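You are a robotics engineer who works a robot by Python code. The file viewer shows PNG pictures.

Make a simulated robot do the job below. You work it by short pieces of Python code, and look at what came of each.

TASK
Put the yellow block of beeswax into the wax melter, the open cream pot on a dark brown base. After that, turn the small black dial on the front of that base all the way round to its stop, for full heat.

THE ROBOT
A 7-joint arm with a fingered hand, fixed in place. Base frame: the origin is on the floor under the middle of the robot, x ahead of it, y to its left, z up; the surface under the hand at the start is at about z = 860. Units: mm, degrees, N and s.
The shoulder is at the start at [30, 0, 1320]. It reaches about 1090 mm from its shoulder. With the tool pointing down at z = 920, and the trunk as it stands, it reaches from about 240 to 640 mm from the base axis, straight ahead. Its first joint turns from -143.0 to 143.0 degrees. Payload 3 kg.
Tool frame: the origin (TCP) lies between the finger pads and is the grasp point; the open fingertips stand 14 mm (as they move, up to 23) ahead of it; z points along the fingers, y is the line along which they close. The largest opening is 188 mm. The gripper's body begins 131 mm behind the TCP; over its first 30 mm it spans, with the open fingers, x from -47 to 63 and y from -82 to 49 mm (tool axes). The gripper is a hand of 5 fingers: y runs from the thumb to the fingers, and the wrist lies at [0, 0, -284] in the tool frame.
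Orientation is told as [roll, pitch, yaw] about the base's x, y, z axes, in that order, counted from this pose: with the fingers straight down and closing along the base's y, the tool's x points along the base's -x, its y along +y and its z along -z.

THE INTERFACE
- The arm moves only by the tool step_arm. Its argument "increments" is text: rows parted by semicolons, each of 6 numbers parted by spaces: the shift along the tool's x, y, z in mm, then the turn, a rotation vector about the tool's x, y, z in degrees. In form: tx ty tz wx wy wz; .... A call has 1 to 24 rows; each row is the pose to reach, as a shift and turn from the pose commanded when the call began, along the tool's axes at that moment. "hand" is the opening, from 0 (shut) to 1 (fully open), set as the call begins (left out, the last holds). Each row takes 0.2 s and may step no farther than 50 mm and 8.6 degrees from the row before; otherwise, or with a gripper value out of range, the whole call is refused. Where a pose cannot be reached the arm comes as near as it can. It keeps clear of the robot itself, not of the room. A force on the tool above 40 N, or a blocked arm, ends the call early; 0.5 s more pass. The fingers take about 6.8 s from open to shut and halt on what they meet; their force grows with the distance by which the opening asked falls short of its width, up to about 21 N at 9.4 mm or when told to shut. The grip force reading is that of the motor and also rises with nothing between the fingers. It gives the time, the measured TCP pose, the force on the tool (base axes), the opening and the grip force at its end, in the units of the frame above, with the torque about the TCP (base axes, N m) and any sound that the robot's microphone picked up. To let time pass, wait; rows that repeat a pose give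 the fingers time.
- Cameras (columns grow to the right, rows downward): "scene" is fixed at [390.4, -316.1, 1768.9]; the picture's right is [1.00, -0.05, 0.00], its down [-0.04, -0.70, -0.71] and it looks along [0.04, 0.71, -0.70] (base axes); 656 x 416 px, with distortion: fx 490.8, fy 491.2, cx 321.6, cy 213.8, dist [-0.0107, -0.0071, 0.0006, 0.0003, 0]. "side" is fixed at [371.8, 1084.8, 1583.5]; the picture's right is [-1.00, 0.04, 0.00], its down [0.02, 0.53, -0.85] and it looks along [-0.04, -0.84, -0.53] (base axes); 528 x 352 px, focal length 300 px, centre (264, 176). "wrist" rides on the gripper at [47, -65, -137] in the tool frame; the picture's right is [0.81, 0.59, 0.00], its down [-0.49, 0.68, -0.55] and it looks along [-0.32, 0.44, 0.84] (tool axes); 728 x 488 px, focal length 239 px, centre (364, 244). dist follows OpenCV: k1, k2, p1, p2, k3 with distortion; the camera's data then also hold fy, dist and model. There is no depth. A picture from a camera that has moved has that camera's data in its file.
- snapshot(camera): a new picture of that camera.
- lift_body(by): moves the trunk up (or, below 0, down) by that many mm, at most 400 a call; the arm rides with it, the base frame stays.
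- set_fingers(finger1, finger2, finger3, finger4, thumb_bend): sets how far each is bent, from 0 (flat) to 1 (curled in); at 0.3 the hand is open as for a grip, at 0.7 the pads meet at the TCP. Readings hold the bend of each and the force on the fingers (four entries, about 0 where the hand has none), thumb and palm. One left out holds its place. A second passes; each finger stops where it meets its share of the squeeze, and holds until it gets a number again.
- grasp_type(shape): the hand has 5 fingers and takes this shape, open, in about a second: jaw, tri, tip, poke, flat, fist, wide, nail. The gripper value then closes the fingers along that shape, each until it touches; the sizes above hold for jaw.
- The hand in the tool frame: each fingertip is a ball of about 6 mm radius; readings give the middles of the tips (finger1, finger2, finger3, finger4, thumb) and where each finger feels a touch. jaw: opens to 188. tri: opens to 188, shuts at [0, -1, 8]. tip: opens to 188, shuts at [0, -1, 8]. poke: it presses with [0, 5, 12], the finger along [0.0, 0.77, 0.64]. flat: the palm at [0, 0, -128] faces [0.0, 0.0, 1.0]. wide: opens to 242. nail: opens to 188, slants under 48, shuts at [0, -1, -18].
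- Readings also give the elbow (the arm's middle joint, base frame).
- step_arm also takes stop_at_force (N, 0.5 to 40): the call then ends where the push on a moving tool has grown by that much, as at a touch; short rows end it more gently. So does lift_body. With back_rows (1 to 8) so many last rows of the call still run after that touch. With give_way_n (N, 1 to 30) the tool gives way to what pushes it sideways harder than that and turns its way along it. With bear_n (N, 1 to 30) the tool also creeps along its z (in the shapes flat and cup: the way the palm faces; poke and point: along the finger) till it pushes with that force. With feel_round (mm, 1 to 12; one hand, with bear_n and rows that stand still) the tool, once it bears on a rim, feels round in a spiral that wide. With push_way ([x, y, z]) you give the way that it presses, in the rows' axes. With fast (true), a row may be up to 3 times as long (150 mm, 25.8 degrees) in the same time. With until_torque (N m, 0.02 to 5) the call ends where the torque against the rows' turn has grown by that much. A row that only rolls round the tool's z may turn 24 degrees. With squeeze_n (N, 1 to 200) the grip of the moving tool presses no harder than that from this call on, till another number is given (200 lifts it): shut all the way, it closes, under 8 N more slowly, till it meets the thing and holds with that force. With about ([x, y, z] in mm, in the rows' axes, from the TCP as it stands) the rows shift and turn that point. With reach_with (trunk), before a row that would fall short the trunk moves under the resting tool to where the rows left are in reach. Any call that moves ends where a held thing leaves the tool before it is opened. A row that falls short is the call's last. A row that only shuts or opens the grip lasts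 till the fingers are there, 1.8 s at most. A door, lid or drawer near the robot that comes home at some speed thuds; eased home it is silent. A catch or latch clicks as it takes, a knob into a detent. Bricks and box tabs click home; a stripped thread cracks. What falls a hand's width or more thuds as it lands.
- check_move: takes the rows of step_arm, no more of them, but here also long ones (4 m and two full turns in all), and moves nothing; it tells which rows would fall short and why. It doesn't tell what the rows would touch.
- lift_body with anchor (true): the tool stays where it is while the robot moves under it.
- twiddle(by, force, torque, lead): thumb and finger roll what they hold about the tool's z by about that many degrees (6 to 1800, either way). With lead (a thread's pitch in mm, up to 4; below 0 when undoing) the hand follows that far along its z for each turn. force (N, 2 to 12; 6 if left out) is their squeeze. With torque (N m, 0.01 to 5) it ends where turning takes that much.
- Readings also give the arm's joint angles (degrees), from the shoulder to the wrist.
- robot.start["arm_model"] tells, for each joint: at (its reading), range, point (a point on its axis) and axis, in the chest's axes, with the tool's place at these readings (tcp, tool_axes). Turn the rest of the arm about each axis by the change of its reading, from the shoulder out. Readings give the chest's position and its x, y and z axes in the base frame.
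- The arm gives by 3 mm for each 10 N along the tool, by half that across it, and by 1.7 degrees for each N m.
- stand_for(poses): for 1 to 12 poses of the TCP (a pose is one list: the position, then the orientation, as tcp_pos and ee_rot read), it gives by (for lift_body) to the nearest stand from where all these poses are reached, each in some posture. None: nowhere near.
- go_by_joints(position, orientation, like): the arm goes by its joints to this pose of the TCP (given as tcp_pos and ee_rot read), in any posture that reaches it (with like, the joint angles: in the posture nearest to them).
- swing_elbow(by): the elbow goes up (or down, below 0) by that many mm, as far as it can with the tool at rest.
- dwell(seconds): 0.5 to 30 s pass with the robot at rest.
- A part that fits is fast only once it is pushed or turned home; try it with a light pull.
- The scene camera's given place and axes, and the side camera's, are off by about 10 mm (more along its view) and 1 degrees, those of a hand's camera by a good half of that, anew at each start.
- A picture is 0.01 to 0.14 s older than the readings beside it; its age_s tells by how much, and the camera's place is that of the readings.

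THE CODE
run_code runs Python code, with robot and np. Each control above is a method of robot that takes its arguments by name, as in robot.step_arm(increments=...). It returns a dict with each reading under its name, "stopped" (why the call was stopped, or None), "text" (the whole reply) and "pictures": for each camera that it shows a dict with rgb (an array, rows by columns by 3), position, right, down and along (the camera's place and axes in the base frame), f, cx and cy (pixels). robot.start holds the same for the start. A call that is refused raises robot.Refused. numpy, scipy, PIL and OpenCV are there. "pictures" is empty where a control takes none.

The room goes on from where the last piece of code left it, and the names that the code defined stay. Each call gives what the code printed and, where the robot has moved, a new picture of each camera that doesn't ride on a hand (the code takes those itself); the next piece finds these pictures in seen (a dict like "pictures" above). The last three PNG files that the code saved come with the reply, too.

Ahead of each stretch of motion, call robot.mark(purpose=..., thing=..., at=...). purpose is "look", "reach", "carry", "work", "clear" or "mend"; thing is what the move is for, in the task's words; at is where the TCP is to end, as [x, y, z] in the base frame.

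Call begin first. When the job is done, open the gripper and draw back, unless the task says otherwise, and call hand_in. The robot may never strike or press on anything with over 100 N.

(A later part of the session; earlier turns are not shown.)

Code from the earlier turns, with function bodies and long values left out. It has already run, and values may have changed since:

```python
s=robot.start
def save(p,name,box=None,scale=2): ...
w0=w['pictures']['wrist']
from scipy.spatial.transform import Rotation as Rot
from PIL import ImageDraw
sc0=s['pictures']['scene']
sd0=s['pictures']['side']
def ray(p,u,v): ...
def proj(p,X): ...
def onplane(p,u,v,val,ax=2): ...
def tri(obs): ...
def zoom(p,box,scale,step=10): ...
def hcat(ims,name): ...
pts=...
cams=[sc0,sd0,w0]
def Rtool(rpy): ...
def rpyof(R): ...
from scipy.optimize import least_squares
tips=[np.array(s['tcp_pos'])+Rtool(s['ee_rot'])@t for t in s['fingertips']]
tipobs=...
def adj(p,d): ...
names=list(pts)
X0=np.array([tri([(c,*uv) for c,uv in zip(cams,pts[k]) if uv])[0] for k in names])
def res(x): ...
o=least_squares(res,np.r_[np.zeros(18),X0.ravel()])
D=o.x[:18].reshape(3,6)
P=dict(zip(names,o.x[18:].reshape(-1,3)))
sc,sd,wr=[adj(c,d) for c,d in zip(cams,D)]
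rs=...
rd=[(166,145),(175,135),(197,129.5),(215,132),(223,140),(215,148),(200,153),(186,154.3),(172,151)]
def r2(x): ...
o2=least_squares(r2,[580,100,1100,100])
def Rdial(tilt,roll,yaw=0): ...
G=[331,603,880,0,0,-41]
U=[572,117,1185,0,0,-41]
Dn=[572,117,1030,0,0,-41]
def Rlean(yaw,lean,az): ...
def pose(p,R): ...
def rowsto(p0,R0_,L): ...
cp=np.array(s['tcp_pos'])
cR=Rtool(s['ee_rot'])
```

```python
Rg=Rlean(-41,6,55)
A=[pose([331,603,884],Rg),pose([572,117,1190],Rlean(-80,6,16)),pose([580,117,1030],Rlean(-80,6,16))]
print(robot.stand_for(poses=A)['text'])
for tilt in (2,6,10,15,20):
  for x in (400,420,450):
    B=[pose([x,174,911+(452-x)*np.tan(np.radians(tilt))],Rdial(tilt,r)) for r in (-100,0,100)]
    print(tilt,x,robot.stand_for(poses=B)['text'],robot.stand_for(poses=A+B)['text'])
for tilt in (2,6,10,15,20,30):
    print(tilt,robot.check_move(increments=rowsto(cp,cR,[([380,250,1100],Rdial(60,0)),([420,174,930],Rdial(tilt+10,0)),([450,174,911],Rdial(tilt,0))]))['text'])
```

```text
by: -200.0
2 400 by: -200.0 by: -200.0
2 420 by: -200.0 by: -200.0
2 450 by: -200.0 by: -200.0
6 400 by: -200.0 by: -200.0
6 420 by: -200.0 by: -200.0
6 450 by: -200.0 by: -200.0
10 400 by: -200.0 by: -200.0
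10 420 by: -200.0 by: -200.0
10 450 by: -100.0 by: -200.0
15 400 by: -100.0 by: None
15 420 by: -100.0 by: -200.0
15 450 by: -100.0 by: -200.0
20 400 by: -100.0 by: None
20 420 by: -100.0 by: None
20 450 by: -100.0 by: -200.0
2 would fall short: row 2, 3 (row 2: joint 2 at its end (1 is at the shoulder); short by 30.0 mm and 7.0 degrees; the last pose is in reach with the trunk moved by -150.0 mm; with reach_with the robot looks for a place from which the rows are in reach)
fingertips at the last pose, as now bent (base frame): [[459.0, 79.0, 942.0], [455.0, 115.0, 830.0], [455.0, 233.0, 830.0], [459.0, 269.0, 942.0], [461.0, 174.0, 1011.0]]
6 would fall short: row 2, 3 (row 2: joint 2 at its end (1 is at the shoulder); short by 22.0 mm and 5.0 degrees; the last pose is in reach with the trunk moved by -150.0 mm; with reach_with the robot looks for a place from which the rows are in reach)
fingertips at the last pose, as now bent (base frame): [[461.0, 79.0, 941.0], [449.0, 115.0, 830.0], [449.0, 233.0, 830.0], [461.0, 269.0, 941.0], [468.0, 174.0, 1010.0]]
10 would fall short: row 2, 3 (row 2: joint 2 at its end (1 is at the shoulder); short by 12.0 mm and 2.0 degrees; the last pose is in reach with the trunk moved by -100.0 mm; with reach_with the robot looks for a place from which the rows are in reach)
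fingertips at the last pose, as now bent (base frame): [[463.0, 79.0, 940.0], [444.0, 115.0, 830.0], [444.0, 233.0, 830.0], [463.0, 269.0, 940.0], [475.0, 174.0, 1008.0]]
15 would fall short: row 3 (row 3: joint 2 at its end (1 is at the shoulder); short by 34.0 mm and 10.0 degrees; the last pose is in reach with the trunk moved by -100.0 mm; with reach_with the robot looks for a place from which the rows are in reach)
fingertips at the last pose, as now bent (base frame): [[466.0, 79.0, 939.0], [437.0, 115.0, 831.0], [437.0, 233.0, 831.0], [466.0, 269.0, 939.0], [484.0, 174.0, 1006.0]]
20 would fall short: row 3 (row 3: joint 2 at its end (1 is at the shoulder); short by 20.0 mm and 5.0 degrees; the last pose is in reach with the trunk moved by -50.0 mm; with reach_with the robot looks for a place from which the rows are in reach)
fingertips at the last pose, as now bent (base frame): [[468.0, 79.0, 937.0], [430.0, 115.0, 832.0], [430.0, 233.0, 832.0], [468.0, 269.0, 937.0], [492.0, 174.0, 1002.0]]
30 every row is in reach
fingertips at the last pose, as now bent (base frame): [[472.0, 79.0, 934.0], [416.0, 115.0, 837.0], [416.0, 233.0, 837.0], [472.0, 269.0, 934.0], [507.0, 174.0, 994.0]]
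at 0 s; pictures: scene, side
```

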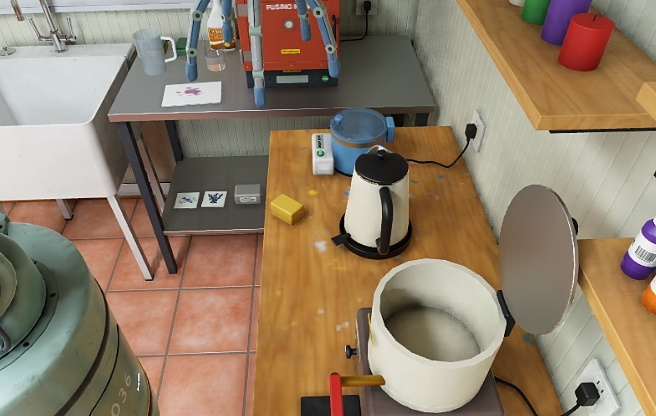

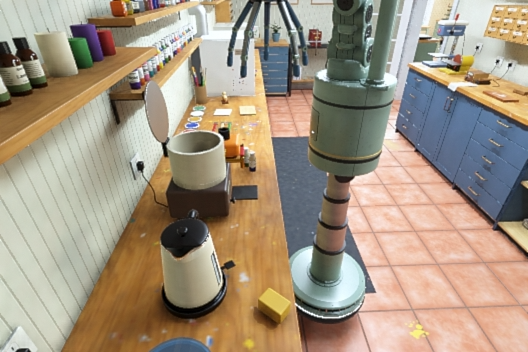

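```python
from scipy.interpolate import CubicSpline, PchipInterpolator
from scipy.spatial.transform import Slerp
last=s
def show(r):
    global last; last=r
    print({k:r[k] for k in ('stopped','time','tcp_pos','ee_rot','contact_force','torque','gripper_width','grasp_force','finger forces','bend','joint angles','elbow','trunk travel left (down, up)') if k in r})
    ex=[k for k in r if k not in s and k!='pictures']
    if ex: print({k:r[k] for k in ex})
    return r
def cur(): return np.array(last['tcp_pos'],float),Rtool(last['ee_rot'])
def path(way,start=None,v=40,w=7,nmin=2):
    p0,Rr=start or cur()
    Ps=np.array([p0]+[np.array(p,float) for p,_ in way]); Rs=Rot.from_matrix([Rr]+[R for _,R in way])
    d=[max(np.linalg.norm(Ps[i+1]-Ps[i])/v,np.degrees((Rs[i].inv()*Rs[i+1]).magnitude())/w,1e-3) for i in range(len(way))]
    T=np.r_[0,np.cumsum(d)]; f=PchipInterpolator(T,Ps); g=Slerp(T,Rs)
    for n in range(max(nmin,int(np.ceil(T[-1]))+2),200):
        k=np.arange(n); vel=np.minimum(1,np.minimum(k+1,n-k)/3); u=np.r_[0,np.cumsum(vel)]; u=np.clip(u/u[-1]*T[-1],0,T[-1])
        Q=f(u);RR=g(u)
        if np.linalg.norm(np.diff(Q,axis=0),axis=1).max()<49 and np.degrees((RR[:-1].inv()*RR[1:]).magnitude()).max()<8.4: break
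    return (p0,Rr),[(Q[i],RR[i].as_matrix()) for i in range(1,n+1)]
def check(way,**k):
    st,L=path(way,**k); n=len(L)
    if n>24: L=[L[i] for i in np.linspace(0,n-1,24).round().astype(int)]
    t=robot.check_move(increments=rowsto(*st,L))['text']; print(n,'rows:',t); return t.startswith('every')
def go(way,start=None,v=40,w=7,nmin=2,**kw):
    st,L=path(way,start,v,w,nmin)
    while L:
        c,L=L[:24],L[24:]
        r=show(robot.step_arm(increments=rowsto(*st,c),**kw)); st=c[-1]
        if r['stopped']: break
    return r
def wrist(): return robot.snapshot(camera='wrist')['pictures']['wrist']
Gp=np.array([331,603,884.]); pre=Gp-90*Rg[:,2]
robot.mark(purpose='reach',thing='yellow block of beeswax',at=Gp.tolist())
show(robot.lift_body(by=-200))
if check([(pre,Rg),(Gp,Rg)]):
    go([(pre,Rg)],hand=0.62)
    w1=wrist(); save(w1,'a.png')
```

```text
{'stopped': None, 'time': 3.0, 'tcp_pos': [331.3, 331.4, 1236.1], 'ee_rot': [0.0, 0.0, 0.0], 'contact_force': [0.0, 0.6, 0.1], 'torque': [-0.02, 0.0, 0.02], 'gripper_width': 187.8, 'grasp_force': 0.1, 'finger forces': [0.0, 0.0, 0.0, 0.0, 0.0, 0.1], 'bend': [0.3, 0.3, 0.3, 0.3, 0.3], 'joint angles': [-51.5, 8.2, 2.5, 15.2, -4.6, 31.5, -40.9], 'elbow': [202.2, 178.8, 1590.9], 'trunk travel left (down, up)': [-228.0, 262.0]}
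14 rows: every row is in reach
fingertips at the last pose, as now bent (base frame): [[241.0, 643.0, 874.0], [342.0, 703.0, 885.0], [431.0, 626.0, 884.0], [385.0, 518.0, 872.0], [268.0, 529.0, 866.0]]
{'stopped': None, 'time': 6.0, 'tcp_pos': [327.4, 595.2, 975.4], 'ee_rot': [5.7, 0.6, -41.2], 'contact_force': [-0.7, -0.1, -0.4], 'torque': [0.03, -0.03, 0.0], 'gripper_width': 114.5, 'grasp_force': 0.1, 'finger forces': [0.0, 0.0, 0.0, 0.0, 0.1, 0.0], 'bend': [0.45, 0.45, 0.45, 0.45, 0.46], 'joint angles': [-57.2, 26.7, -4.6, 2.8, 0.5, 27.6, 17.4], 'elbow': [226.6, 388.1, 1341.0], 'trunk travel left (down, up)': [-228.0, 262.0]}
{"joints allow a turn about the tool's z of": [100.0, -190.0]}
at 6 s; pictures: scene, side, a.png
```

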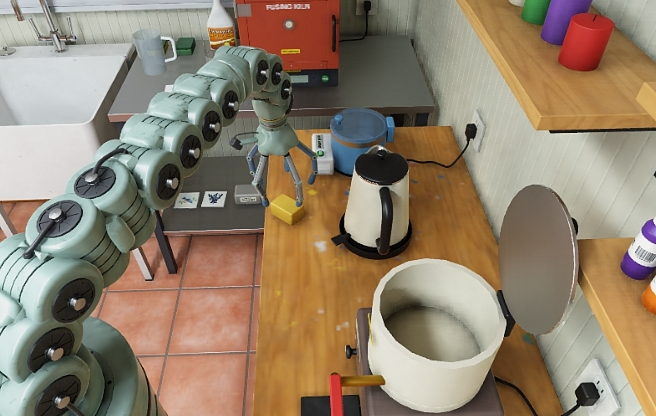

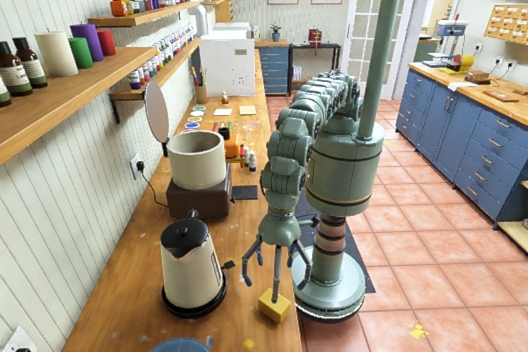

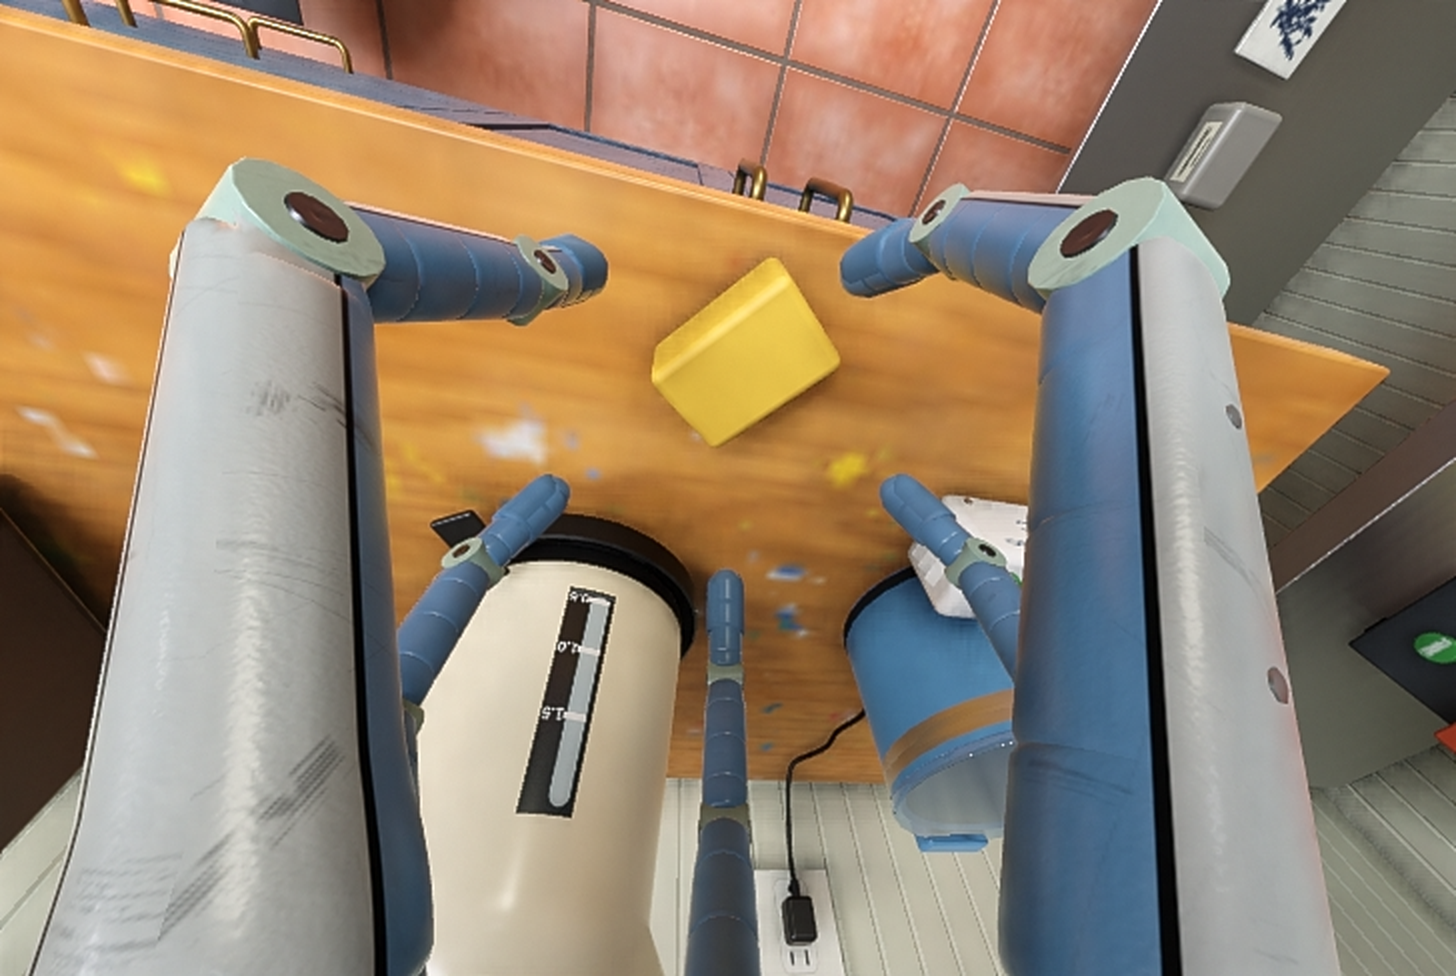

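```python
print(last['text'])
def cal(p,i): return adj(p,D[i])
sc1=cal(seen['scene'],0); sd1=cal(seen['side'],1); w1c=cal(w1,2)
for k,uv in {'A':(420.3,179.5),'B':(357.8,223.3),'C':(325,186.5),'D':(395,138)}.items():
    print(k,onplane(w1,*uv,900).round(1),onplane(w1c,*uv,900).round(1),P[k].round(1),tri([(w1c,*uv),(sc,*pts[k][0]),(sd,*pts[k][1])]))
hcat([zoom(sc1,(220,90,330,230),7),zoom(sd1,(230,180,325,330),7)],'a.png')
```

```text
time: 6.0
tcp_pos: [327.4, 595.2, 975.4]
ee_rot: [5.7, 0.6, -41.2]
contact_force: [-0.7, -0.1, -0.4]
torque: [0.03, -0.03, 0.0]
gripper_width: 114.5
grasp_force: 0.1
shape: jaw
bend: [0.45, 0.45, 0.45, 0.45, 0.46]
finger forces: [0.0, 0.0, 0.0, 0.0, 0.1, 0.0]
fingertips: [[61.2, -18.8, 7.5], [38.5, 51.9, 7.9], [-37.6, 52.5, 8.0], [-60.9, -20.2, 7.9], [-0.6, -64.2, 7.3]]
joint angles: [-57.2, 26.7, -4.6, 2.8, 0.5, 27.6, 17.4]
elbow: [226.6, 388.1, 1341.0]
joints allow a turn about the tool's z of: [100.0, -190.0]
trunk travel left (down, up): [-228.0, 262.0]
chest position: [-0.3, -0.0, 1205.6]
chest axes: [[1.0, 0.0, 0.0], [0.0, 1.0, -0.0001], [0.0, 0.0001, 1.0]]
A [310.2 649.8 900. ] [311.5 648.8 900. ] [318.2 644.  900.2] (array([316. , 646.5, 899.6]), [5.1, 2.6, 3.1])
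B [366.4 603.5 900. ] [366.3 603.5 900. ] [372.9 596.1 901.3] (array([371.3, 599.8, 899.5]), [5.7, 1.9, 4.6])
C [333.5 566.3 900. ] [334.2 567.2 900. ] [343.3 562.3 901. ] (array([340.7, 564.7, 898.4]), [5.9, 3.0, 3.9])
D [281.  616.4 900. ] [282.9 616.2 900. ] [289.2 609.  900.2] (array([286.7, 612.8, 900.3]), [5.2, 2.4, 3.5])
at 6 s; pictures: a.png
```

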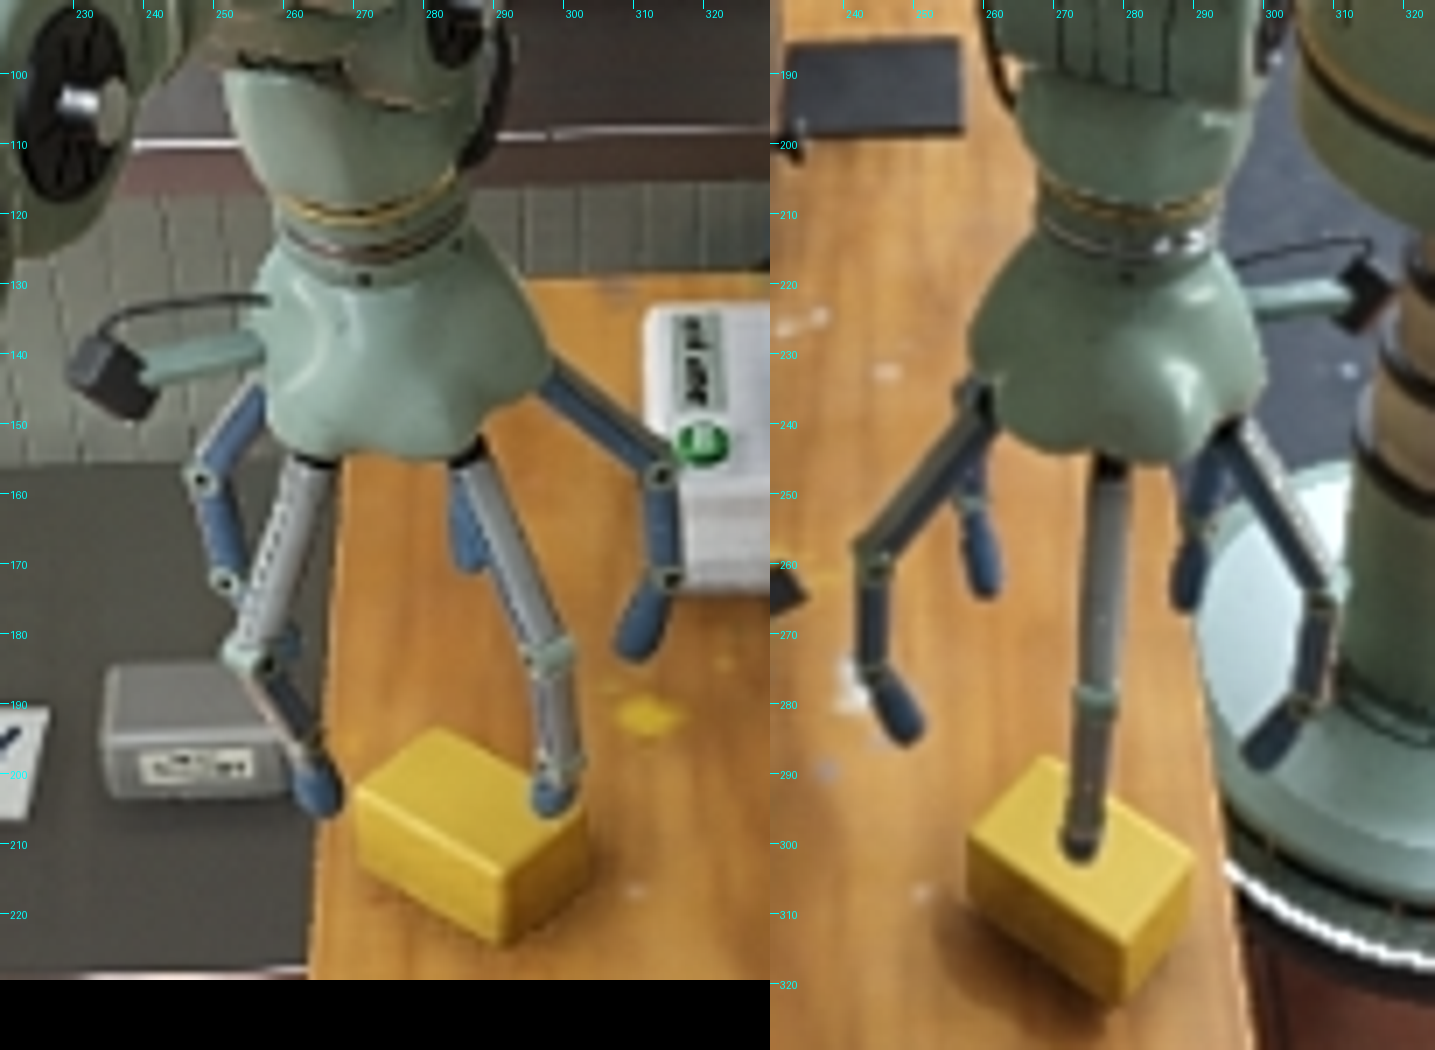

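```python
r1=last
def tipsof(r): return [np.array(r['tcp_pos'])+Rtool(r['ee_rot'])@t for t in r['fingertips']]
T1=tipsof(r1)
OBS={k:[(i,cams[i],uv) for i,uv in enumerate(v) if uv] for k,v in pts.items()}
for k,uv in {'A':(420.8,179.5),'B':(357.8,223.8),'C':(324.5,187),'D':(395.5,138),'ys':(423.3,233.3),'ws':(258,220),'tc':(695,185.3)}.items(): OBS[k].append((2,w1,uv))
KN=[(i,cams[i],T,uv,1.2) for i in range(2) for T,uv in zip(tips,tipobs[i])]
KN+=[(0,sc0,T,uv,1.2) for T,uv in zip(T1,[(258.7,182),(284.7,168.3),(308.7,180.7),(296.5,203),(263.5,202.7)])]
KN+=[(1,sd0,T,uv,1.2) for T,uv in zip(T1,[(299.5,287),(274,300),(249,283.5),(260.3,262.7),(289,264.5)])]
KN+=[(2,w1,T,np.array(uv)/2-.25,2) for T,uv in zip(T1,[(862,272),(895,491),(725,586),(554,491),(586,265)])]
KN+=[(2,w0,T,np.array(uv)/2-.25,2) for T,uv in zip(tips[1:4],[(984,518),(726,645),(468,518)])]
def bundle():
    global D,P
    names=list(OBS); X0=np.array([tri([(c,*uv) for i,c,uv in OBS[k]])[0] for k in names])
    def res(x):
        d=x[:18].reshape(3,6); X=x[18:].reshape(-1,3); r=[]
        for i,sg in enumerate([1,1,.55]): r+=list(d[i]/(sg*np.array([6,6,10,.6,.6,.6])))
        for k,Pp in zip(names,X):
            for i,c,uv in OBS[k]: r+=list((proj(adj(c,d[i]),Pp)-uv)/(.7 if any(c is q for q in cams) else 1.5))
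            if k in('ys','ws','tc'): r.append((Pp[2]-860)/3)
        for i,c,T,uv,sg in KN: r+=list((proj(adj(c,d[i]),T)-uv)/sg)
        return np.array(r)
    o=least_squares(res,np.r_[D.ravel(),X0.ravel()],loss='soft_l1'); print(o.cost,len(o.fun)); D=o.x[:18].reshape(3,6); print(D.round(2))
    P=dict(zip(names,o.x[18:].reshape(-1,3)))
    for k in P: print(k,P[k].round(1))
np.set_printoptions(suppress=True)
bundle()
sc,sd,wr=[adj(c,d) for c,d in zip(cams,D)]
o2=least_squares(r2,[580,100,1100,100]); print('rim',o2.x.round(1),np.round(o2.fun))
w1c=cal(w1,2)
p1,R1=cur()
def tool(X): 
    t=R1.T@(X-p1); return t.round(1),round(float(np.hypot(*t[:2])),1)
def infinger(cam,uv,ang):
    n=R1@np.array([-np.sin(np.radians(ang)),np.cos(np.radians(ang)),0]); o,d=ray(cam,*uv); return tool(o+d*((p1-o)@n)/(d@n))
print('f3 sc',[infinger(sc,uv,126) for uv in [(296,143),(312,157),(313.5,172),(308.7,180.7)]])
print('f3 sd',[infinger(sd,uv,126) for uv in [(260,238),(244.3,260.5),(244,275.5),(249,283.5)]])
print('f1 w',[infinger(w1c,np.array(uv)/2,-18) for uv in [(1090,234),(934,211),(862,272)]])
```

```text
21.590379795091188 143
[[  1.16   2.76  17.45   0.26  -0.9   -0.33]
 [ -0.88  -0.29 -17.47  -0.    -0.21   0.1 ]
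 [  0.04   4.32   6.7    0.1    0.22   0.02]]
A [316.5 651.8 899.5]
B [371.8 604.4 900.4]
C [341.6 569.1 899.5]
D [287.5 617.5 899.6]
dial [453.9 180.5 910.3]
matcorner [361.6 115.2 865.1]
ys [396.1 697.7 859.5]
ws [412.  499.9 860.2]
tc [ 269.8 1001.6  859.4]
rim [ 579.8  122.5 1130.3   99.5] [ 0.  2.  2. -0.  0.  0.  0.  0.  1.  1.  1.  0. -0. -1. -1. -3.  1. -2.
  0. -2. -1.  2. -1.]
f3 sc [(array([ -25.7,   35.4, -121.2]), 43.7), (array([-45.1,  62.1, -68.9]), 76.8), (array([-45.1,  62. , -20.2]), 76.7), (array([-36.8,  50.7,   5. ]), 62.6)]
f3 sd [(array([ -26. ,   35.8, -128.5]), 44.3), (array([-46.8,  64.4, -67.6]), 79.6), (array([-46.6,  64.2, -19.5]), 79.3), (array([-38.8,  53.5,  10.4]), 66.1)]
f1 w [(array([ 78.2, -25.4, -62.1]), 82.2), (array([ 78. , -25.4,  -6.5]), 82.1), (array([ 60.4, -19.6,   7.4]), 63.5)]
at 6 s; pictures: none, as the robot has not moved
```

```python
Gp=np.array([327.5,609.5,891.])
robot.mark(purpose='reach',thing='yellow block of beeswax',at=Gp.tolist())
r=go([(Gp,Rg)],v=25)
if not r['stopped']:
    r=show(robot.step_arm(increments='0 0 0 0 0 0; 0 0 0 0 0 0',hand=0,squeeze_n=12))
    print(r['text'])
w2=wrist(); save(w2,'a.png')
```

```text
{'stopped': None, 'time': 7.7, 'tcp_pos': [328.2, 608.0, 890.5], 'ee_rot': [6.1, 0.6, -40.8], 'contact_force': [0.3, -1.1, -0.9], 'torque': [0.06, 0.01, -0.03], 'gripper_width': 114.5, 'grasp_force': 0.1, 'finger forces': [0.1, 0.1, 0.1, 0.1, 0.0, 0.0], 'bend': [0.45, 0.45, 0.45, 0.45, 0.46], 'joint angles': [-59.8, 30.8, -3.2, 0.8, -1.6, 26.2, 17.2], 'elbow': [227.4, 401.1, 1266.5], 'trunk travel left (down, up)': [-228.0, 262.0]}
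{"joints allow a turn about the tool's z of": [160.0, -190.0]}
{'stopped': None, 'time': 11.0, 'tcp_pos': [328.2, 608.4, 890.5], 'ee_rot': [6.2, 0.6, -40.6], 'contact_force': [-0.2, -0.1, -0.2], 'torque': [0.03, 0.01, -0.02], 'gripper_width': 57.2, 'grasp_force': 11.9, 'finger forces': [10.3, 8.6, 9.3, 10.4, 11.6, 0.0], 'bend': [0.54, 0.57, 0.57, 0.54, 0.6], 'joint angles': [-59.8, 30.8, -3.2, 0.8, -1.6, 26.1, 17.2], 'elbow': [228.0, 399.6, 1265.4], 'trunk travel left (down, up)': [-228.0, 262.0]}
{'mean force': [0.02, -0.07, -0.05], 'touch': [[37.8, -13.0, 7.1], [21.8, 26.3, 7.0], [-20.5, 25.8, 7.3], [-37.7, -12.5, 7.3], [0.0, -24.2, 7.2]], "joints allow a turn about the tool's z of": [160.0, -190.0]}
time: 11.0
tcp_pos: [328.2, 608.4, 890.5]
ee_rot: [6.2, 0.6, -40.6]
contact_force: [-0.2, -0.1, -0.2]
mean force: [0.02, -0.07, -0.05]
torque: [0.03, 0.01, -0.02]
gripper_width: 57.2
grasp_force: 11.9
shape: jaw
bend: [0.54, 0.57, 0.57, 0.54, 0.6]
finger forces: [10.3, 8.6, 9.3, 10.4, 11.6, 0.0]
fingertips: [[40.9, -13.2, 6.9], [22.1, 30.3, 7.0], [-21.5, 30.2, 7.4], [-40.8, -12.4, 7.2], [0.1, -28.7, 7.5]]
touch: [[37.8, -13.0, 7.1], [21.8, 26.3, 7.0], [-20.5, 25.8, 7.3], [-37.7, -12.5, 7.3], [0.0, -24.2, 7.2]]
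joint angles: [-59.8, 30.8, -3.2, 0.8, -1.6, 26.1, 17.2]
elbow: [228.0, 399.6, 1265.4]
joints allow a turn about the tool's z of: [160.0, -190.0]
trunk travel left (down, up): [-228.0, 262.0]
chest position: [-0.3, -0.0, 1205.9]
chest axes: [[1.0, 0.0, 0.0], [0.0, 1.0, 0.0], [0.0, 0.0, 1.0]]
at 11 s; pictures: scene, side, a.png
```

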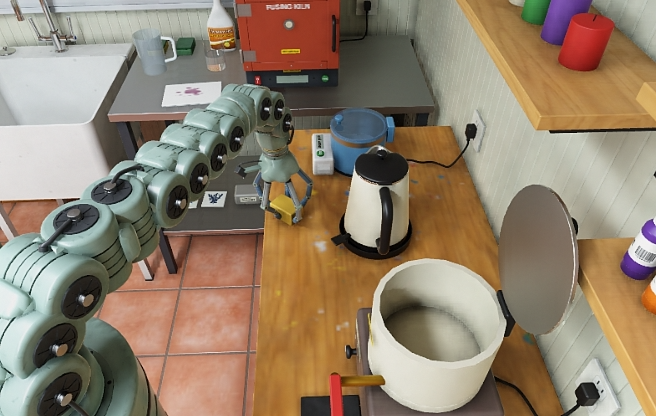

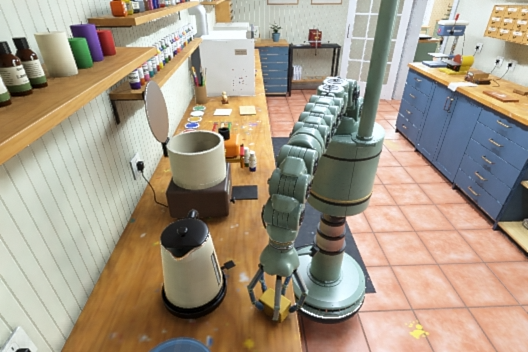

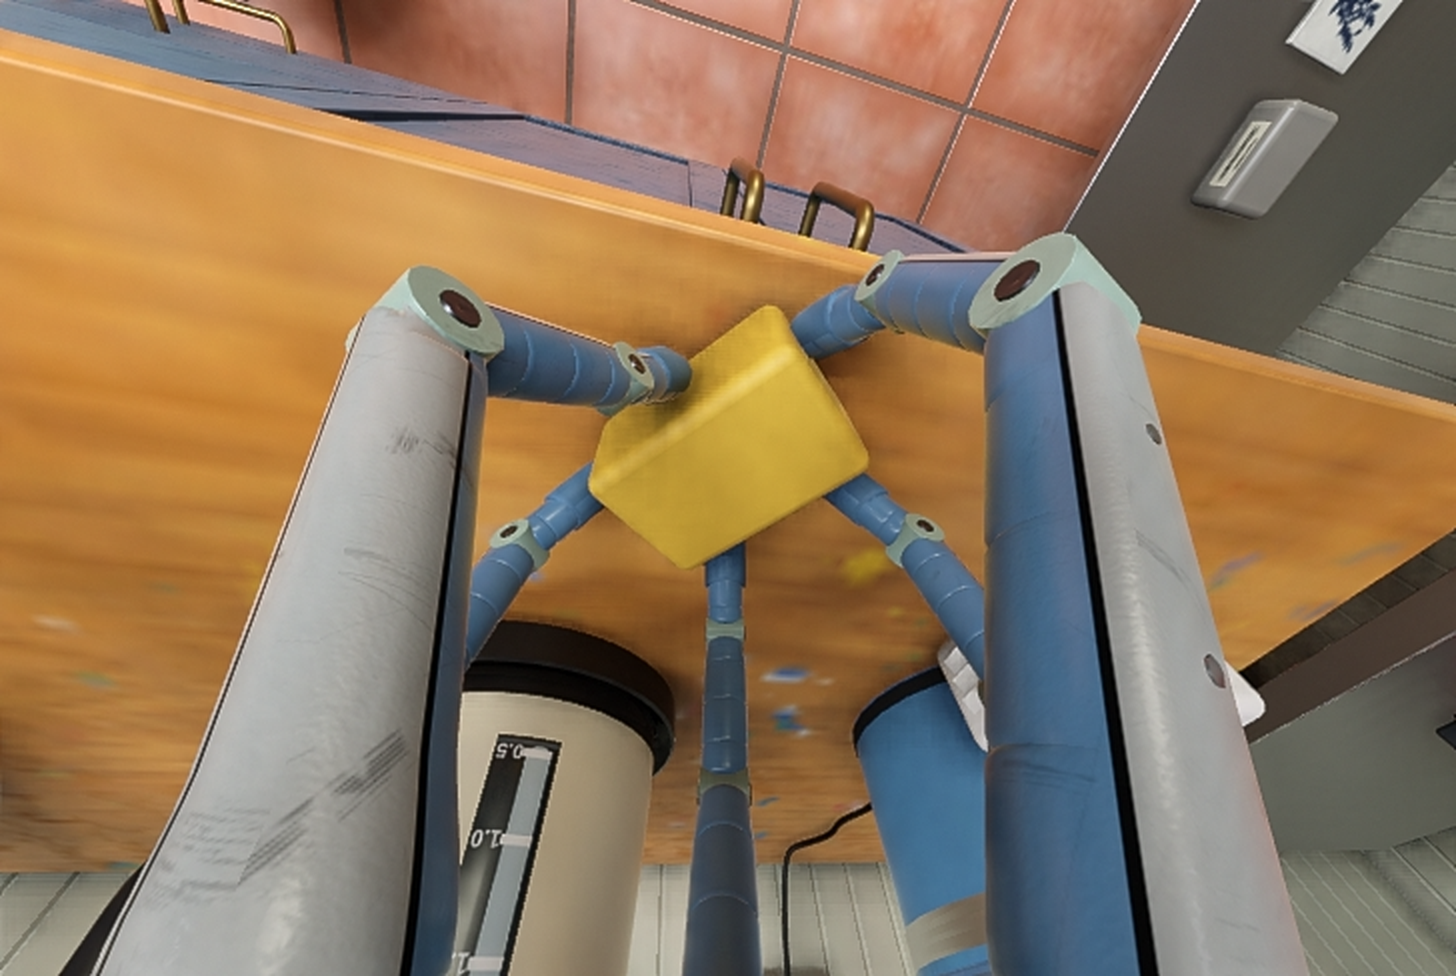

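```python
p1,R1=cur(); w2c=cal(w2,2)
print('f1 knuckle',infinger(w2c,np.array((1018,279))/2,-18),'thumb',infinger(w2c,np.array((459,307))/2,-90))
Rz=lambda a: Rot.from_euler('z',a,degrees=True).as_matrix()
Rheld=R1; Rp=Rz(-45)@Rheld
way=[([325,600,970],Rheld),([360,470,1140],Rz(-10)@Rheld),([465,290,1195],Rz(-28)@Rheld),([583,123,1190],Rp)]
robot.mark(purpose='carry',thing='yellow block of beeswax',at=[586,123,1040])
if check(way+[([586,123,1035],Rp)]):
    r=go(way); print(r['text'])
    w3=wrist(); save(w3,'a.png')
```

```text
f1 knuckle (array([ 72. , -23.4, -54.7]), 75.7) thumb (array([ -0. , -70.6, -54.6]), 70.6)
26 rows: every row is in reach
fingertips at the last pose, as now bent (base frame): [[569.0, 164.0, 1025.0], [613.0, 148.0, 1030.0], [616.0, 105.0, 1029.0], [575.0, 82.0, 1024.0], [557.0, 122.0, 1023.0]]
{'stopped': None, 'time': 15.5, 'tcp_pos': [584.2, 121.8, 1187.5], 'ee_rot': [5.8, 0.8, -85.6], 'contact_force': [-0.1, -0.7, -1.0], 'torque': [-0.02, 0.0, -0.02], 'gripper_width': 57.1, 'grasp_force': 11.9, 'finger forces': [10.8, 7.8, 8.8, 11.4, 11.6, 0.0], 'bend': [0.54, 0.57, 0.57, 0.54, 0.6], 'joint angles': [-26.6, 14.4, 8.9, 9.3, -13.0, 30.7, 8.1], 'elbow': [350.4, 71.3, 1527.8], 'trunk travel left (down, up)': [-228.0, 262.0]}
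{'touch': [[37.1, -13.4, 6.8], [22.3, 26.7, 7.3], [-22.4, 25.4, 7.4], [-38.5, -13.3, 7.2], [-0.6, -24.2, 6.9]], "joints allow a turn about the tool's z of": [180.0, -180.0]}
time: 15.5
tcp_pos: [584.2, 121.8, 1187.5]
ee_rot: [5.8, 0.8, -85.6]
contact_force: [-0.1, -0.7, -1.0]
torque: [-0.02, 0.0, -0.02]
gripper_width: 57.1
grasp_force: 11.9
shape: jaw
bend: [0.54, 0.57, 0.57, 0.54, 0.6]
finger forces: [10.8, 7.8, 8.8, 11.4, 11.6, 0.0]
fingertips: [[40.9, -13.2, 6.9], [22.1, 30.3, 7.0], [-22.6, 29.6, 7.4], [-40.8, -12.4, 7.2], [-0.4, -26.8, 6.8]]
touch: [[37.1, -13.4, 6.8], [22.3, 26.7, 7.3], [-22.4, 25.4, 7.4], [-38.5, -13.3, 7.2], [-0.6, -24.2, 6.9]]
joint angles: [-26.6, 14.4, 8.9, 9.3, -13.0, 30.7, 8.1]
elbow: [350.4, 71.3, 1527.8]
joints allow a turn about the tool's z of: [180.0, -180.0]
trunk travel left (down, up): [-228.0, 262.0]
chest position: [-0.5, -0.1, 1205.9]
chest axes: [[1.0, 0.0, 0.0002], [0.0, 1.0, 0.0], [-0.0002, 0.0, 1.0]]
at 15 s; pictures: scene, side, a.png
```

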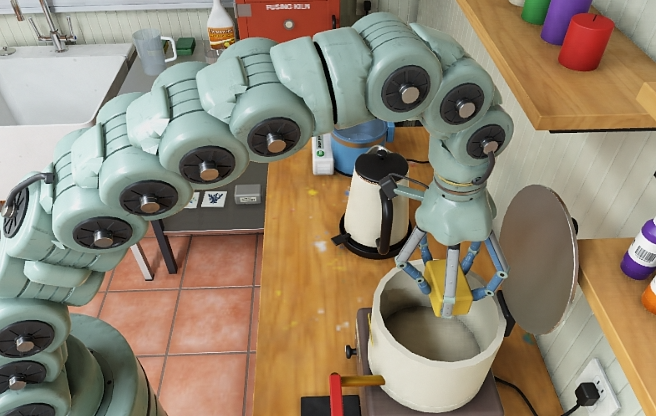

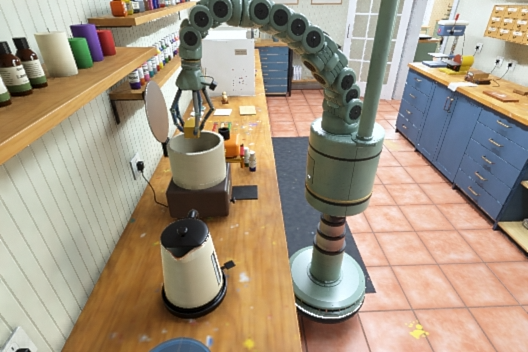

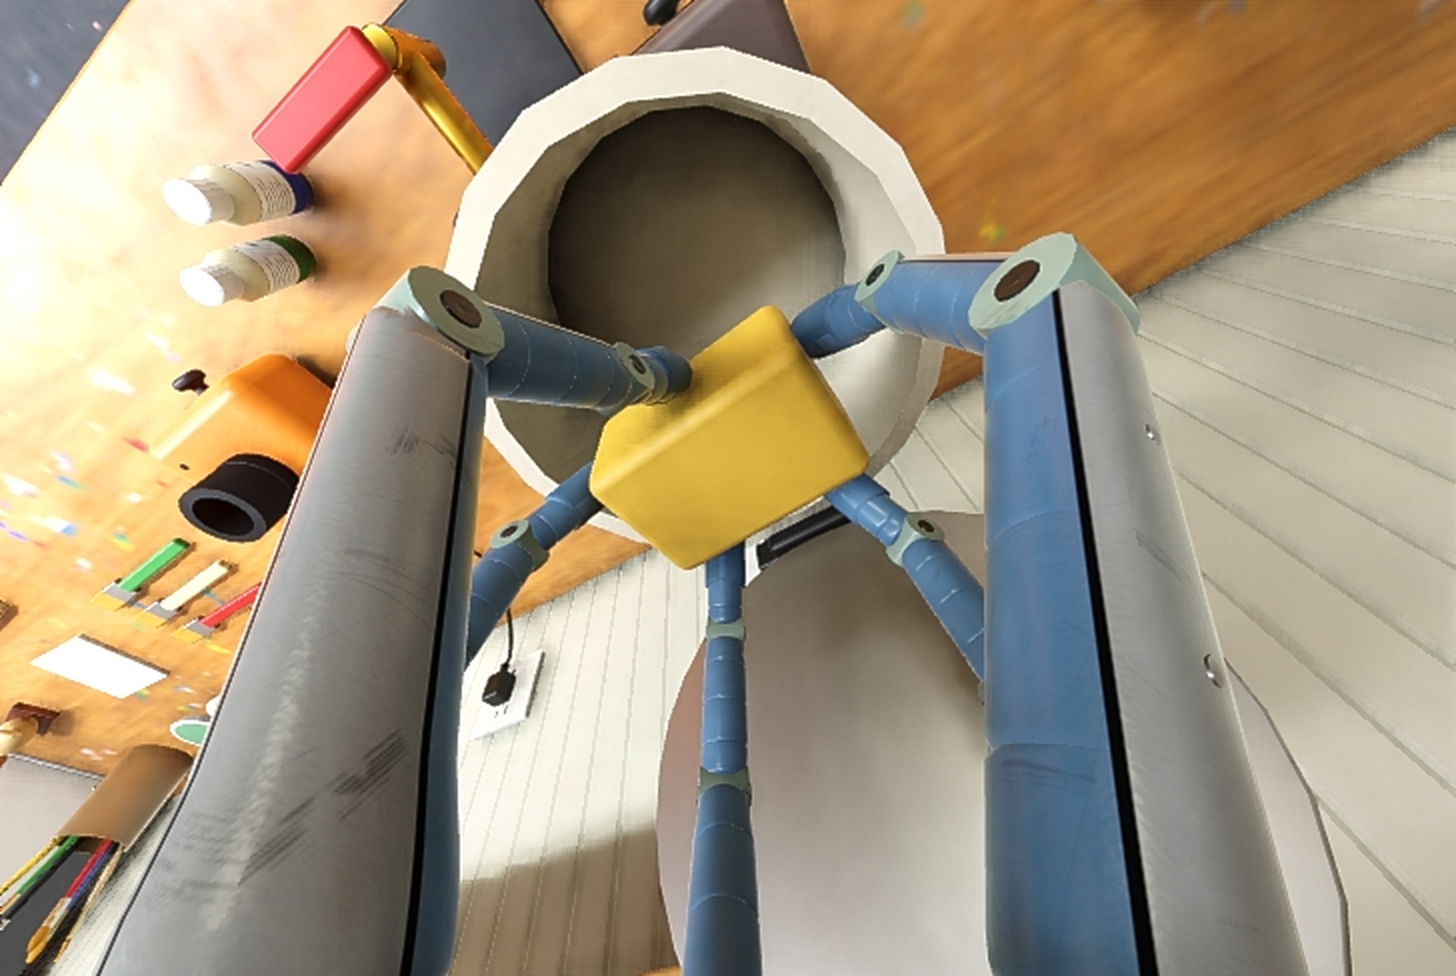

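```python
r3=last
outer=[(722,46),(823,78),(902,148),(942,238),(941,365),(906,440),(620,57),(525,108),(465,192),(485,440),(530,495),(620,533)]
inner=[(719,91),(806,117),(876,177),(626,101),(548,147),(497,217),(915,365),(888,432),(508,432),(550,482)]
floor=[(705,106),(757,122),(803,157),(832,203),(652,112),(603,139),(567,180),(549,232),(549,283),(844,260)]
def circ(cam,L,z):
    Q=np.array([onplane(cam,u/2-.25,v/2-.25,z)[:2] for u,v in L])
    o=least_squares(lambda x:np.linalg.norm(Q-x[:2],axis=1)-x[2],[580,120,90]); return o.x.round(1),o.fun.std().round(1)
for cam in (w3,cal(w3,2)):
    print(circ(cam,outer,1130),circ(cam,inner,1130),[(z,circ(cam,floor,z)) for z in (990,1000,1010)])
sc3=cal(seen['scene'],0); sd3=cal(seen['side'],1)
def overlay(cam,box,scale,Xs,step=10):
    im=zoom(cam,box,scale,step); d=ImageDraw.Draw(im)
    for X in Xs:
        u,v=(proj(cam,X)-box[:2]+.5)*scale; d.ellipse([u-3,v-3,u+3,v+3],outline='red',width=2)
    return im
p1,R1=cur()
Xs=tipsof(last)+[p1+R1@[rr*np.cos(np.radians(a)),rr*np.sin(np.radians(a)),-62] for a,rr in ((-18,73),(54,71),(126,71),(198,73),(270,67))]
hcat([overlay(sc3,(365,190,525,380),5,Xs),overlay(sd3,(155,65,235,165),8,Xs)],'a.png')
```

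```text
(array([573.2, 120.8, 101.1]), np.float64(1.3)) (array([573. , 121.1,  90.4]), np.float64(0.6)) [(990, (array([577.8, 119. ,  95.5]), np.float64(0.2))), (1000, (array([575.5, 120.3,  92.6]), np.float64(0.2))), (1010, (array([573.1, 121.6,  89.7]), np.float64(0.2)))]
(array([578.7, 118.7,  99.5]), np.float64(1.3)) (array([578.6, 118.9,  89. ]), np.float64(0.6)) [(990, (array([583.9, 117. ,  94.7]), np.float64(0.2))), (1000, (array([581.5, 118.3,  91.8]), np.float64(0.2))), (1010, (array([579.2, 119.5,  88.9]), np.float64(0.2)))]
at 15 s; pictures: a.png
```

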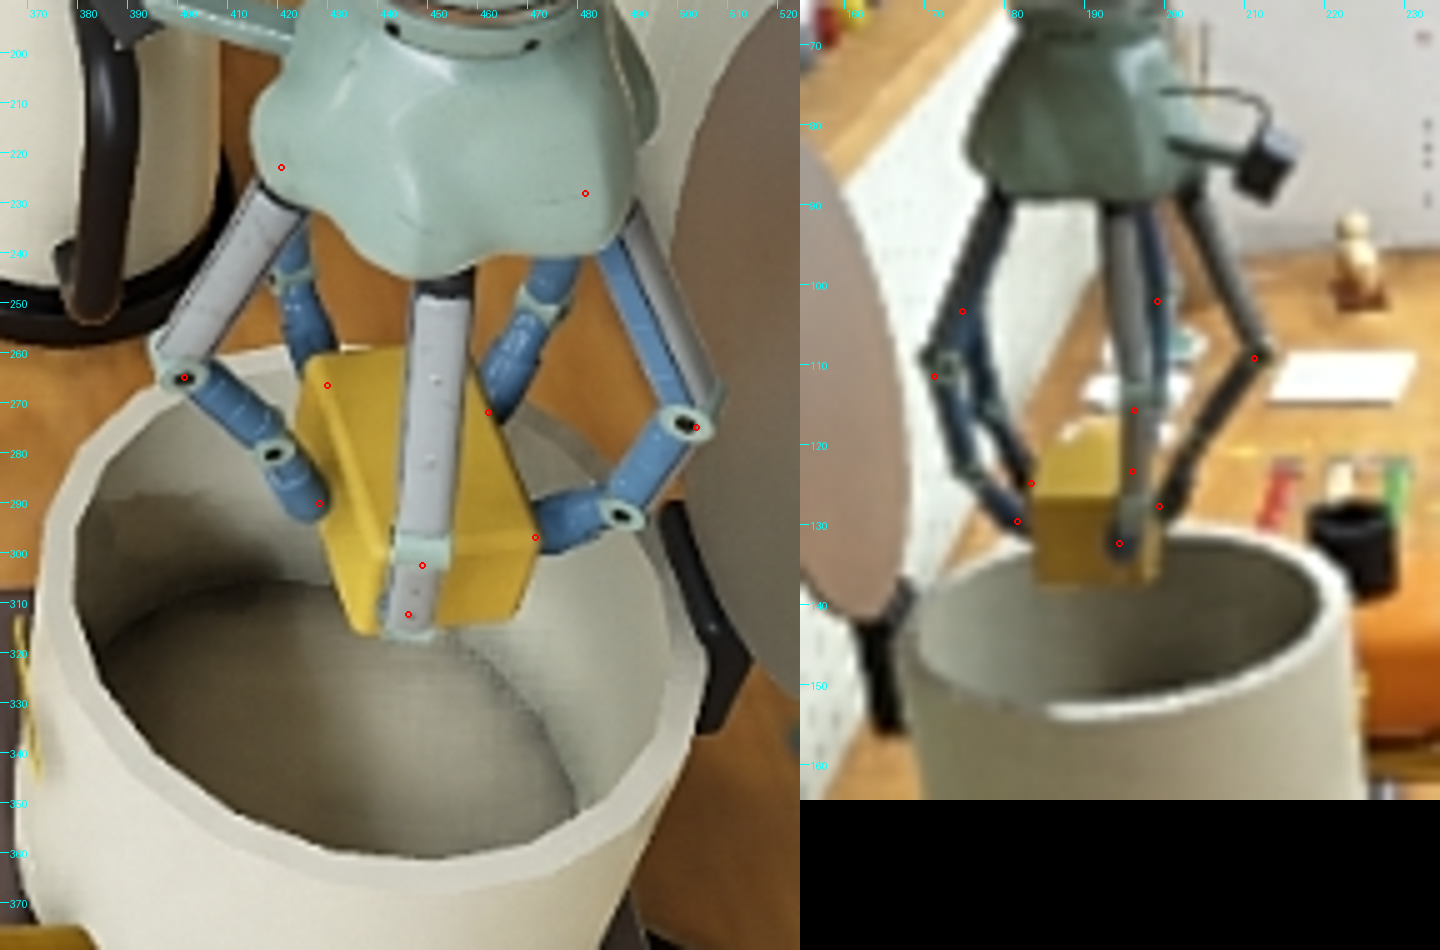

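```python
robot.mark(purpose='carry',thing='yellow block of beeswax',at=[585,121,1040])
r=go([([584.5,121,1140],Rp),([585,121,1052],Rp)],v=18)
if not r['stopped'] and np.linalg.norm(r['contact_force'])<4:
    r=go([([585,121,1036],Rp)],start=(np.array([585,121,1052.]),Rp),v=3,stop_at_force=2.5)
print(r['text'])
w4=wrist(); save(w4,'a.png')
```

```text
{'stopped': None, 'time': 18.0, 'tcp_pos': [586.4, 121.3, 1053.9], 'ee_rot': [5.6, 1.3, -85.7], 'contact_force': [8.2, -2.2, 2.8], 'torque': [0.24, 0.69, 0.07], 'gripper_width': 56.0, 'grasp_force': 11.9, 'finger forces': [21.5, 9.0, 9.3, 18.5, 11.0, 0.0], 'bend': [0.54, 0.57, 0.57, 0.54, 0.6], 'joint angles': [-30.0, 15.7, 14.1, 14.4, -19.4, 22.3, 10.3], 'elbow': [377.9, 63.2, 1464.3], 'trunk travel left (down, up)': [-228.0, 262.0]}
{'touch': [[37.6, -13.4, 8.2], [21.9, 25.8, 7.0], [-20.7, 26.1, 6.5], [-37.3, -12.2, 8.3], [-0.2, -24.7, 8.4]], "joints allow a turn about the tool's z of": [160.0, -180.0]}
time: 18.0
tcp_pos: [586.4, 121.3, 1053.9]
ee_rot: [5.6, 1.3, -85.7]
contact_force: [8.2, -2.2, 2.8]
torque: [0.24, 0.69, 0.07]
gripper_width: 56.0
grasp_force: 11.9
shape: jaw
bend: [0.54, 0.57, 0.57, 0.54, 0.6]
finger forces: [21.5, 9.0, 9.3, 18.5, 11.0, 0.0]
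fingertips: [[40.7, -14.4, 7.4], [20.8, 30.0, 6.8], [-21.2, 29.1, 6.4], [-40.8, -13.2, 8.0], [-0.2, -27.6, 6.2]]
touch: [[37.6, -13.4, 8.2], [21.9, 25.8, 7.0], [-20.7, 26.1, 6.5], [-37.3, -12.2, 8.3], [-0.2, -24.7, 8.4]]
joint angles: [-30.0, 15.7, 14.1, 14.4, -19.4, 22.3, 10.3]
elbow: [377.9, 63.2, 1464.3]
joints allow a turn about the tool's z of: [160.0, -180.0]
trunk travel left (down, up): [-228.0, 262.0]
chest position: [0.7, -1.1, 1205.6]
chest axes: [[1.0, -0.0003, -0.0005], [0.0003, 1.0, 0.0004], [0.0005, -0.0004, 1.0]]
at 18 s; pictures: scene, side, a.png
```

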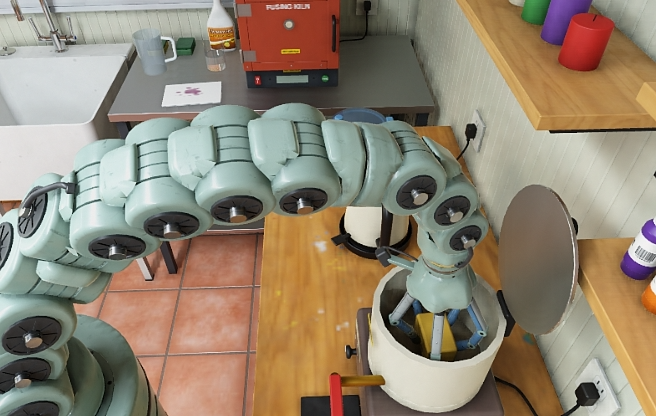

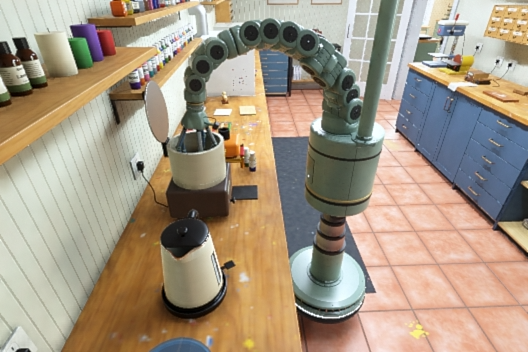

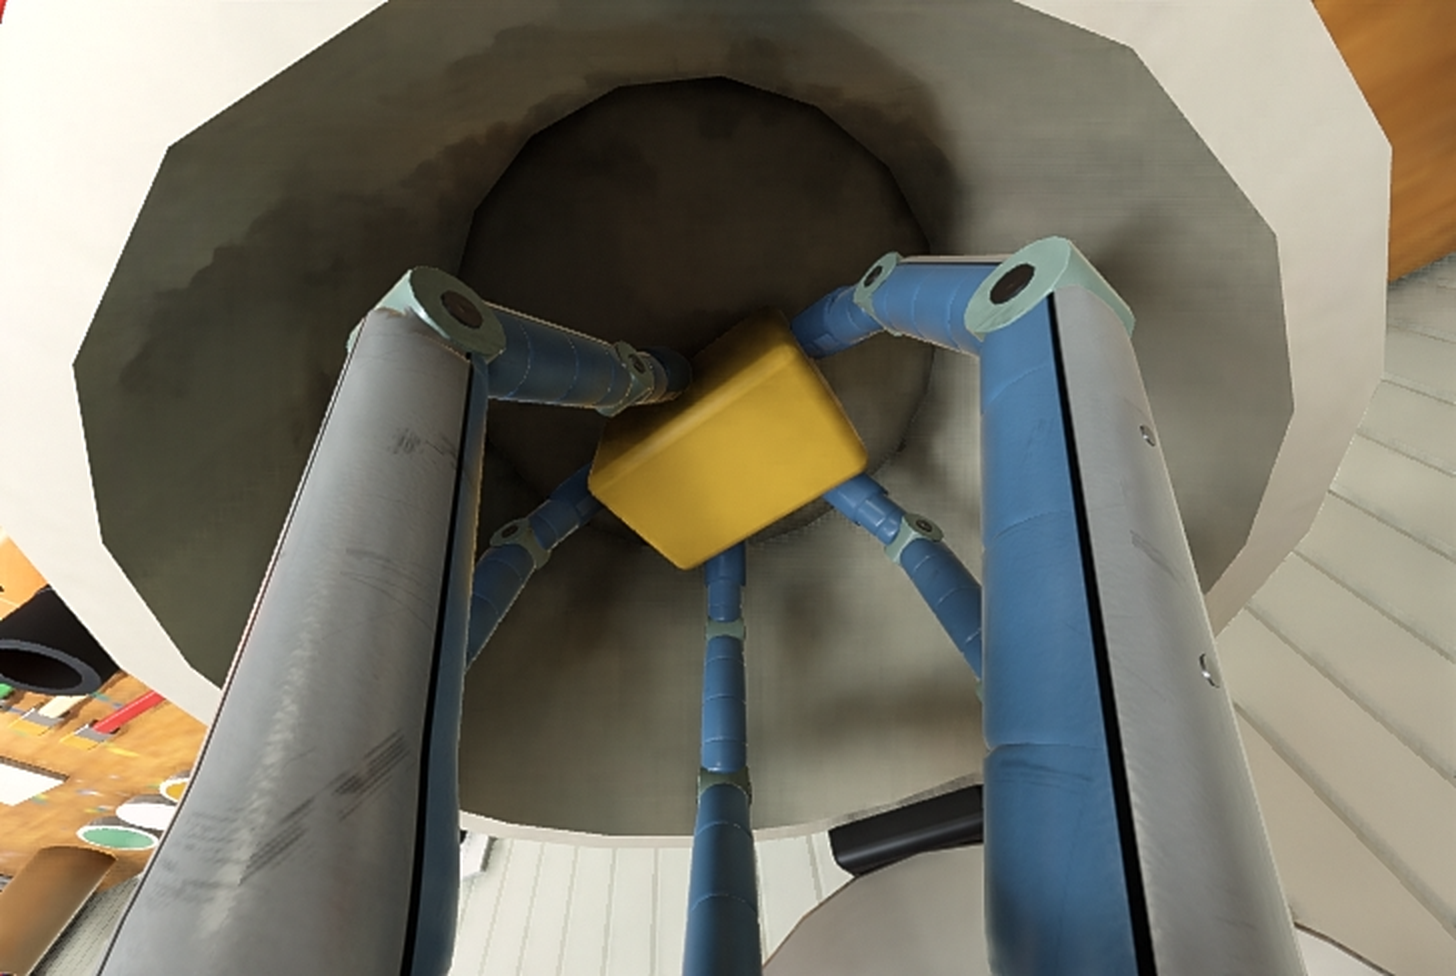

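```python
r4=last
inner4=[(166,149),(73,364),(102,545),(190,668),(1133,47),(1277,236),(1294,411),(1246,545),(600,834)]
floor4=[(722,76),(819,106),(889,168),(929,246),(620,87),(533,135),(474,212),(900,445)]
for cam in (w4,cal(w4,2)):
    print([(z,circ(cam,inner4,z)) for z in (1126,1130,1134)]); print([(z,circ(cam,floor4,z)) for z in (1000,1010,1020)])
for cam in (w3,cal(w3,2)):
    print([(z,circ(cam,inner,z)) for z in (1126,1130,1134)]); print([(z,circ(cam,floor,z)) for z in (1000,1010,1020)])
p1,R1=cur()
print('knuckle centre',p1+R1@[0,0,-62])
sc4=cal(seen['scene'],0); sd4=cal(seen['side'],1)
hcat([zoom(sc4,(355,230,525,400),5),zoom(sd4,(155,95,235,195),8)],'a.png')
```

```text
[(1126, (array([581.7, 118.3, 100.9]), np.float64(0.1))), (1130, (array([576.4, 121.1,  94.1]), np.float64(0.1))), (1134, (array([571.2, 123.9,  87.2]), np.float64(0.1)))]
[(1000, (array([578.3, 119.9,  96.2]), np.float64(0.2))), (1010, (array([574.4, 122.1,  91. ]), np.float64(0.2))), (1020, (array([570.4, 124.3,  85.8]), np.float64(0.2)))]
[(1126, (array([584.4, 117.5,  95.8]), np.float64(0.2))), (1130, (array([579.1, 120.2,  89. ]), np.float64(0.2))), (1134, (array([573.9, 123. ,  82.1]), np.float64(0.2)))]
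[(1000, (array([583.9, 117.7,  94.8]), np.float64(0.2))), (1010, (array([580. , 119.8,  89.6]), np.float64(0.2))), (1020, (array([576. , 121.9,  84.4]), np.float64(0.2)))]
[(1126, (array([574.5, 120.2,  92.3]), np.float64(0.7))), (1130, (array([573. , 121.1,  90.4]), np.float64(0.6))), (1134, (array([571.5, 121.9,  88.4]), np.float64(0.6)))]
[(1000, (array([575.5, 120.3,  92.6]), np.float64(0.2))), (1010, (array([573.1, 121.6,  89.7]), np.float64(0.2))), (1020, (array([570.8, 122.9,  86.8]), np.float64(0.2)))]
[(1126, (array([580.1, 118.1,  90.9]), np.float64(0.6))), (1130, (array([578.6, 118.9,  89. ]), np.float64(0.6))), (1134, (array([577.1, 119.8,  87.1]), np.float64(0.6)))]
[(1000, (array([581.5, 118.3,  91.8]), np.float64(0.2))), (1010, (array([579.2, 119.5,  88.9]), np.float64(0.2))), (1020, (array([576.8, 120.8,  85.9]), np.float64(0.2)))]
knuckle centre [ 580.47185338  119.45040729 1115.58821674]
at 18 s; pictures: a.png
```

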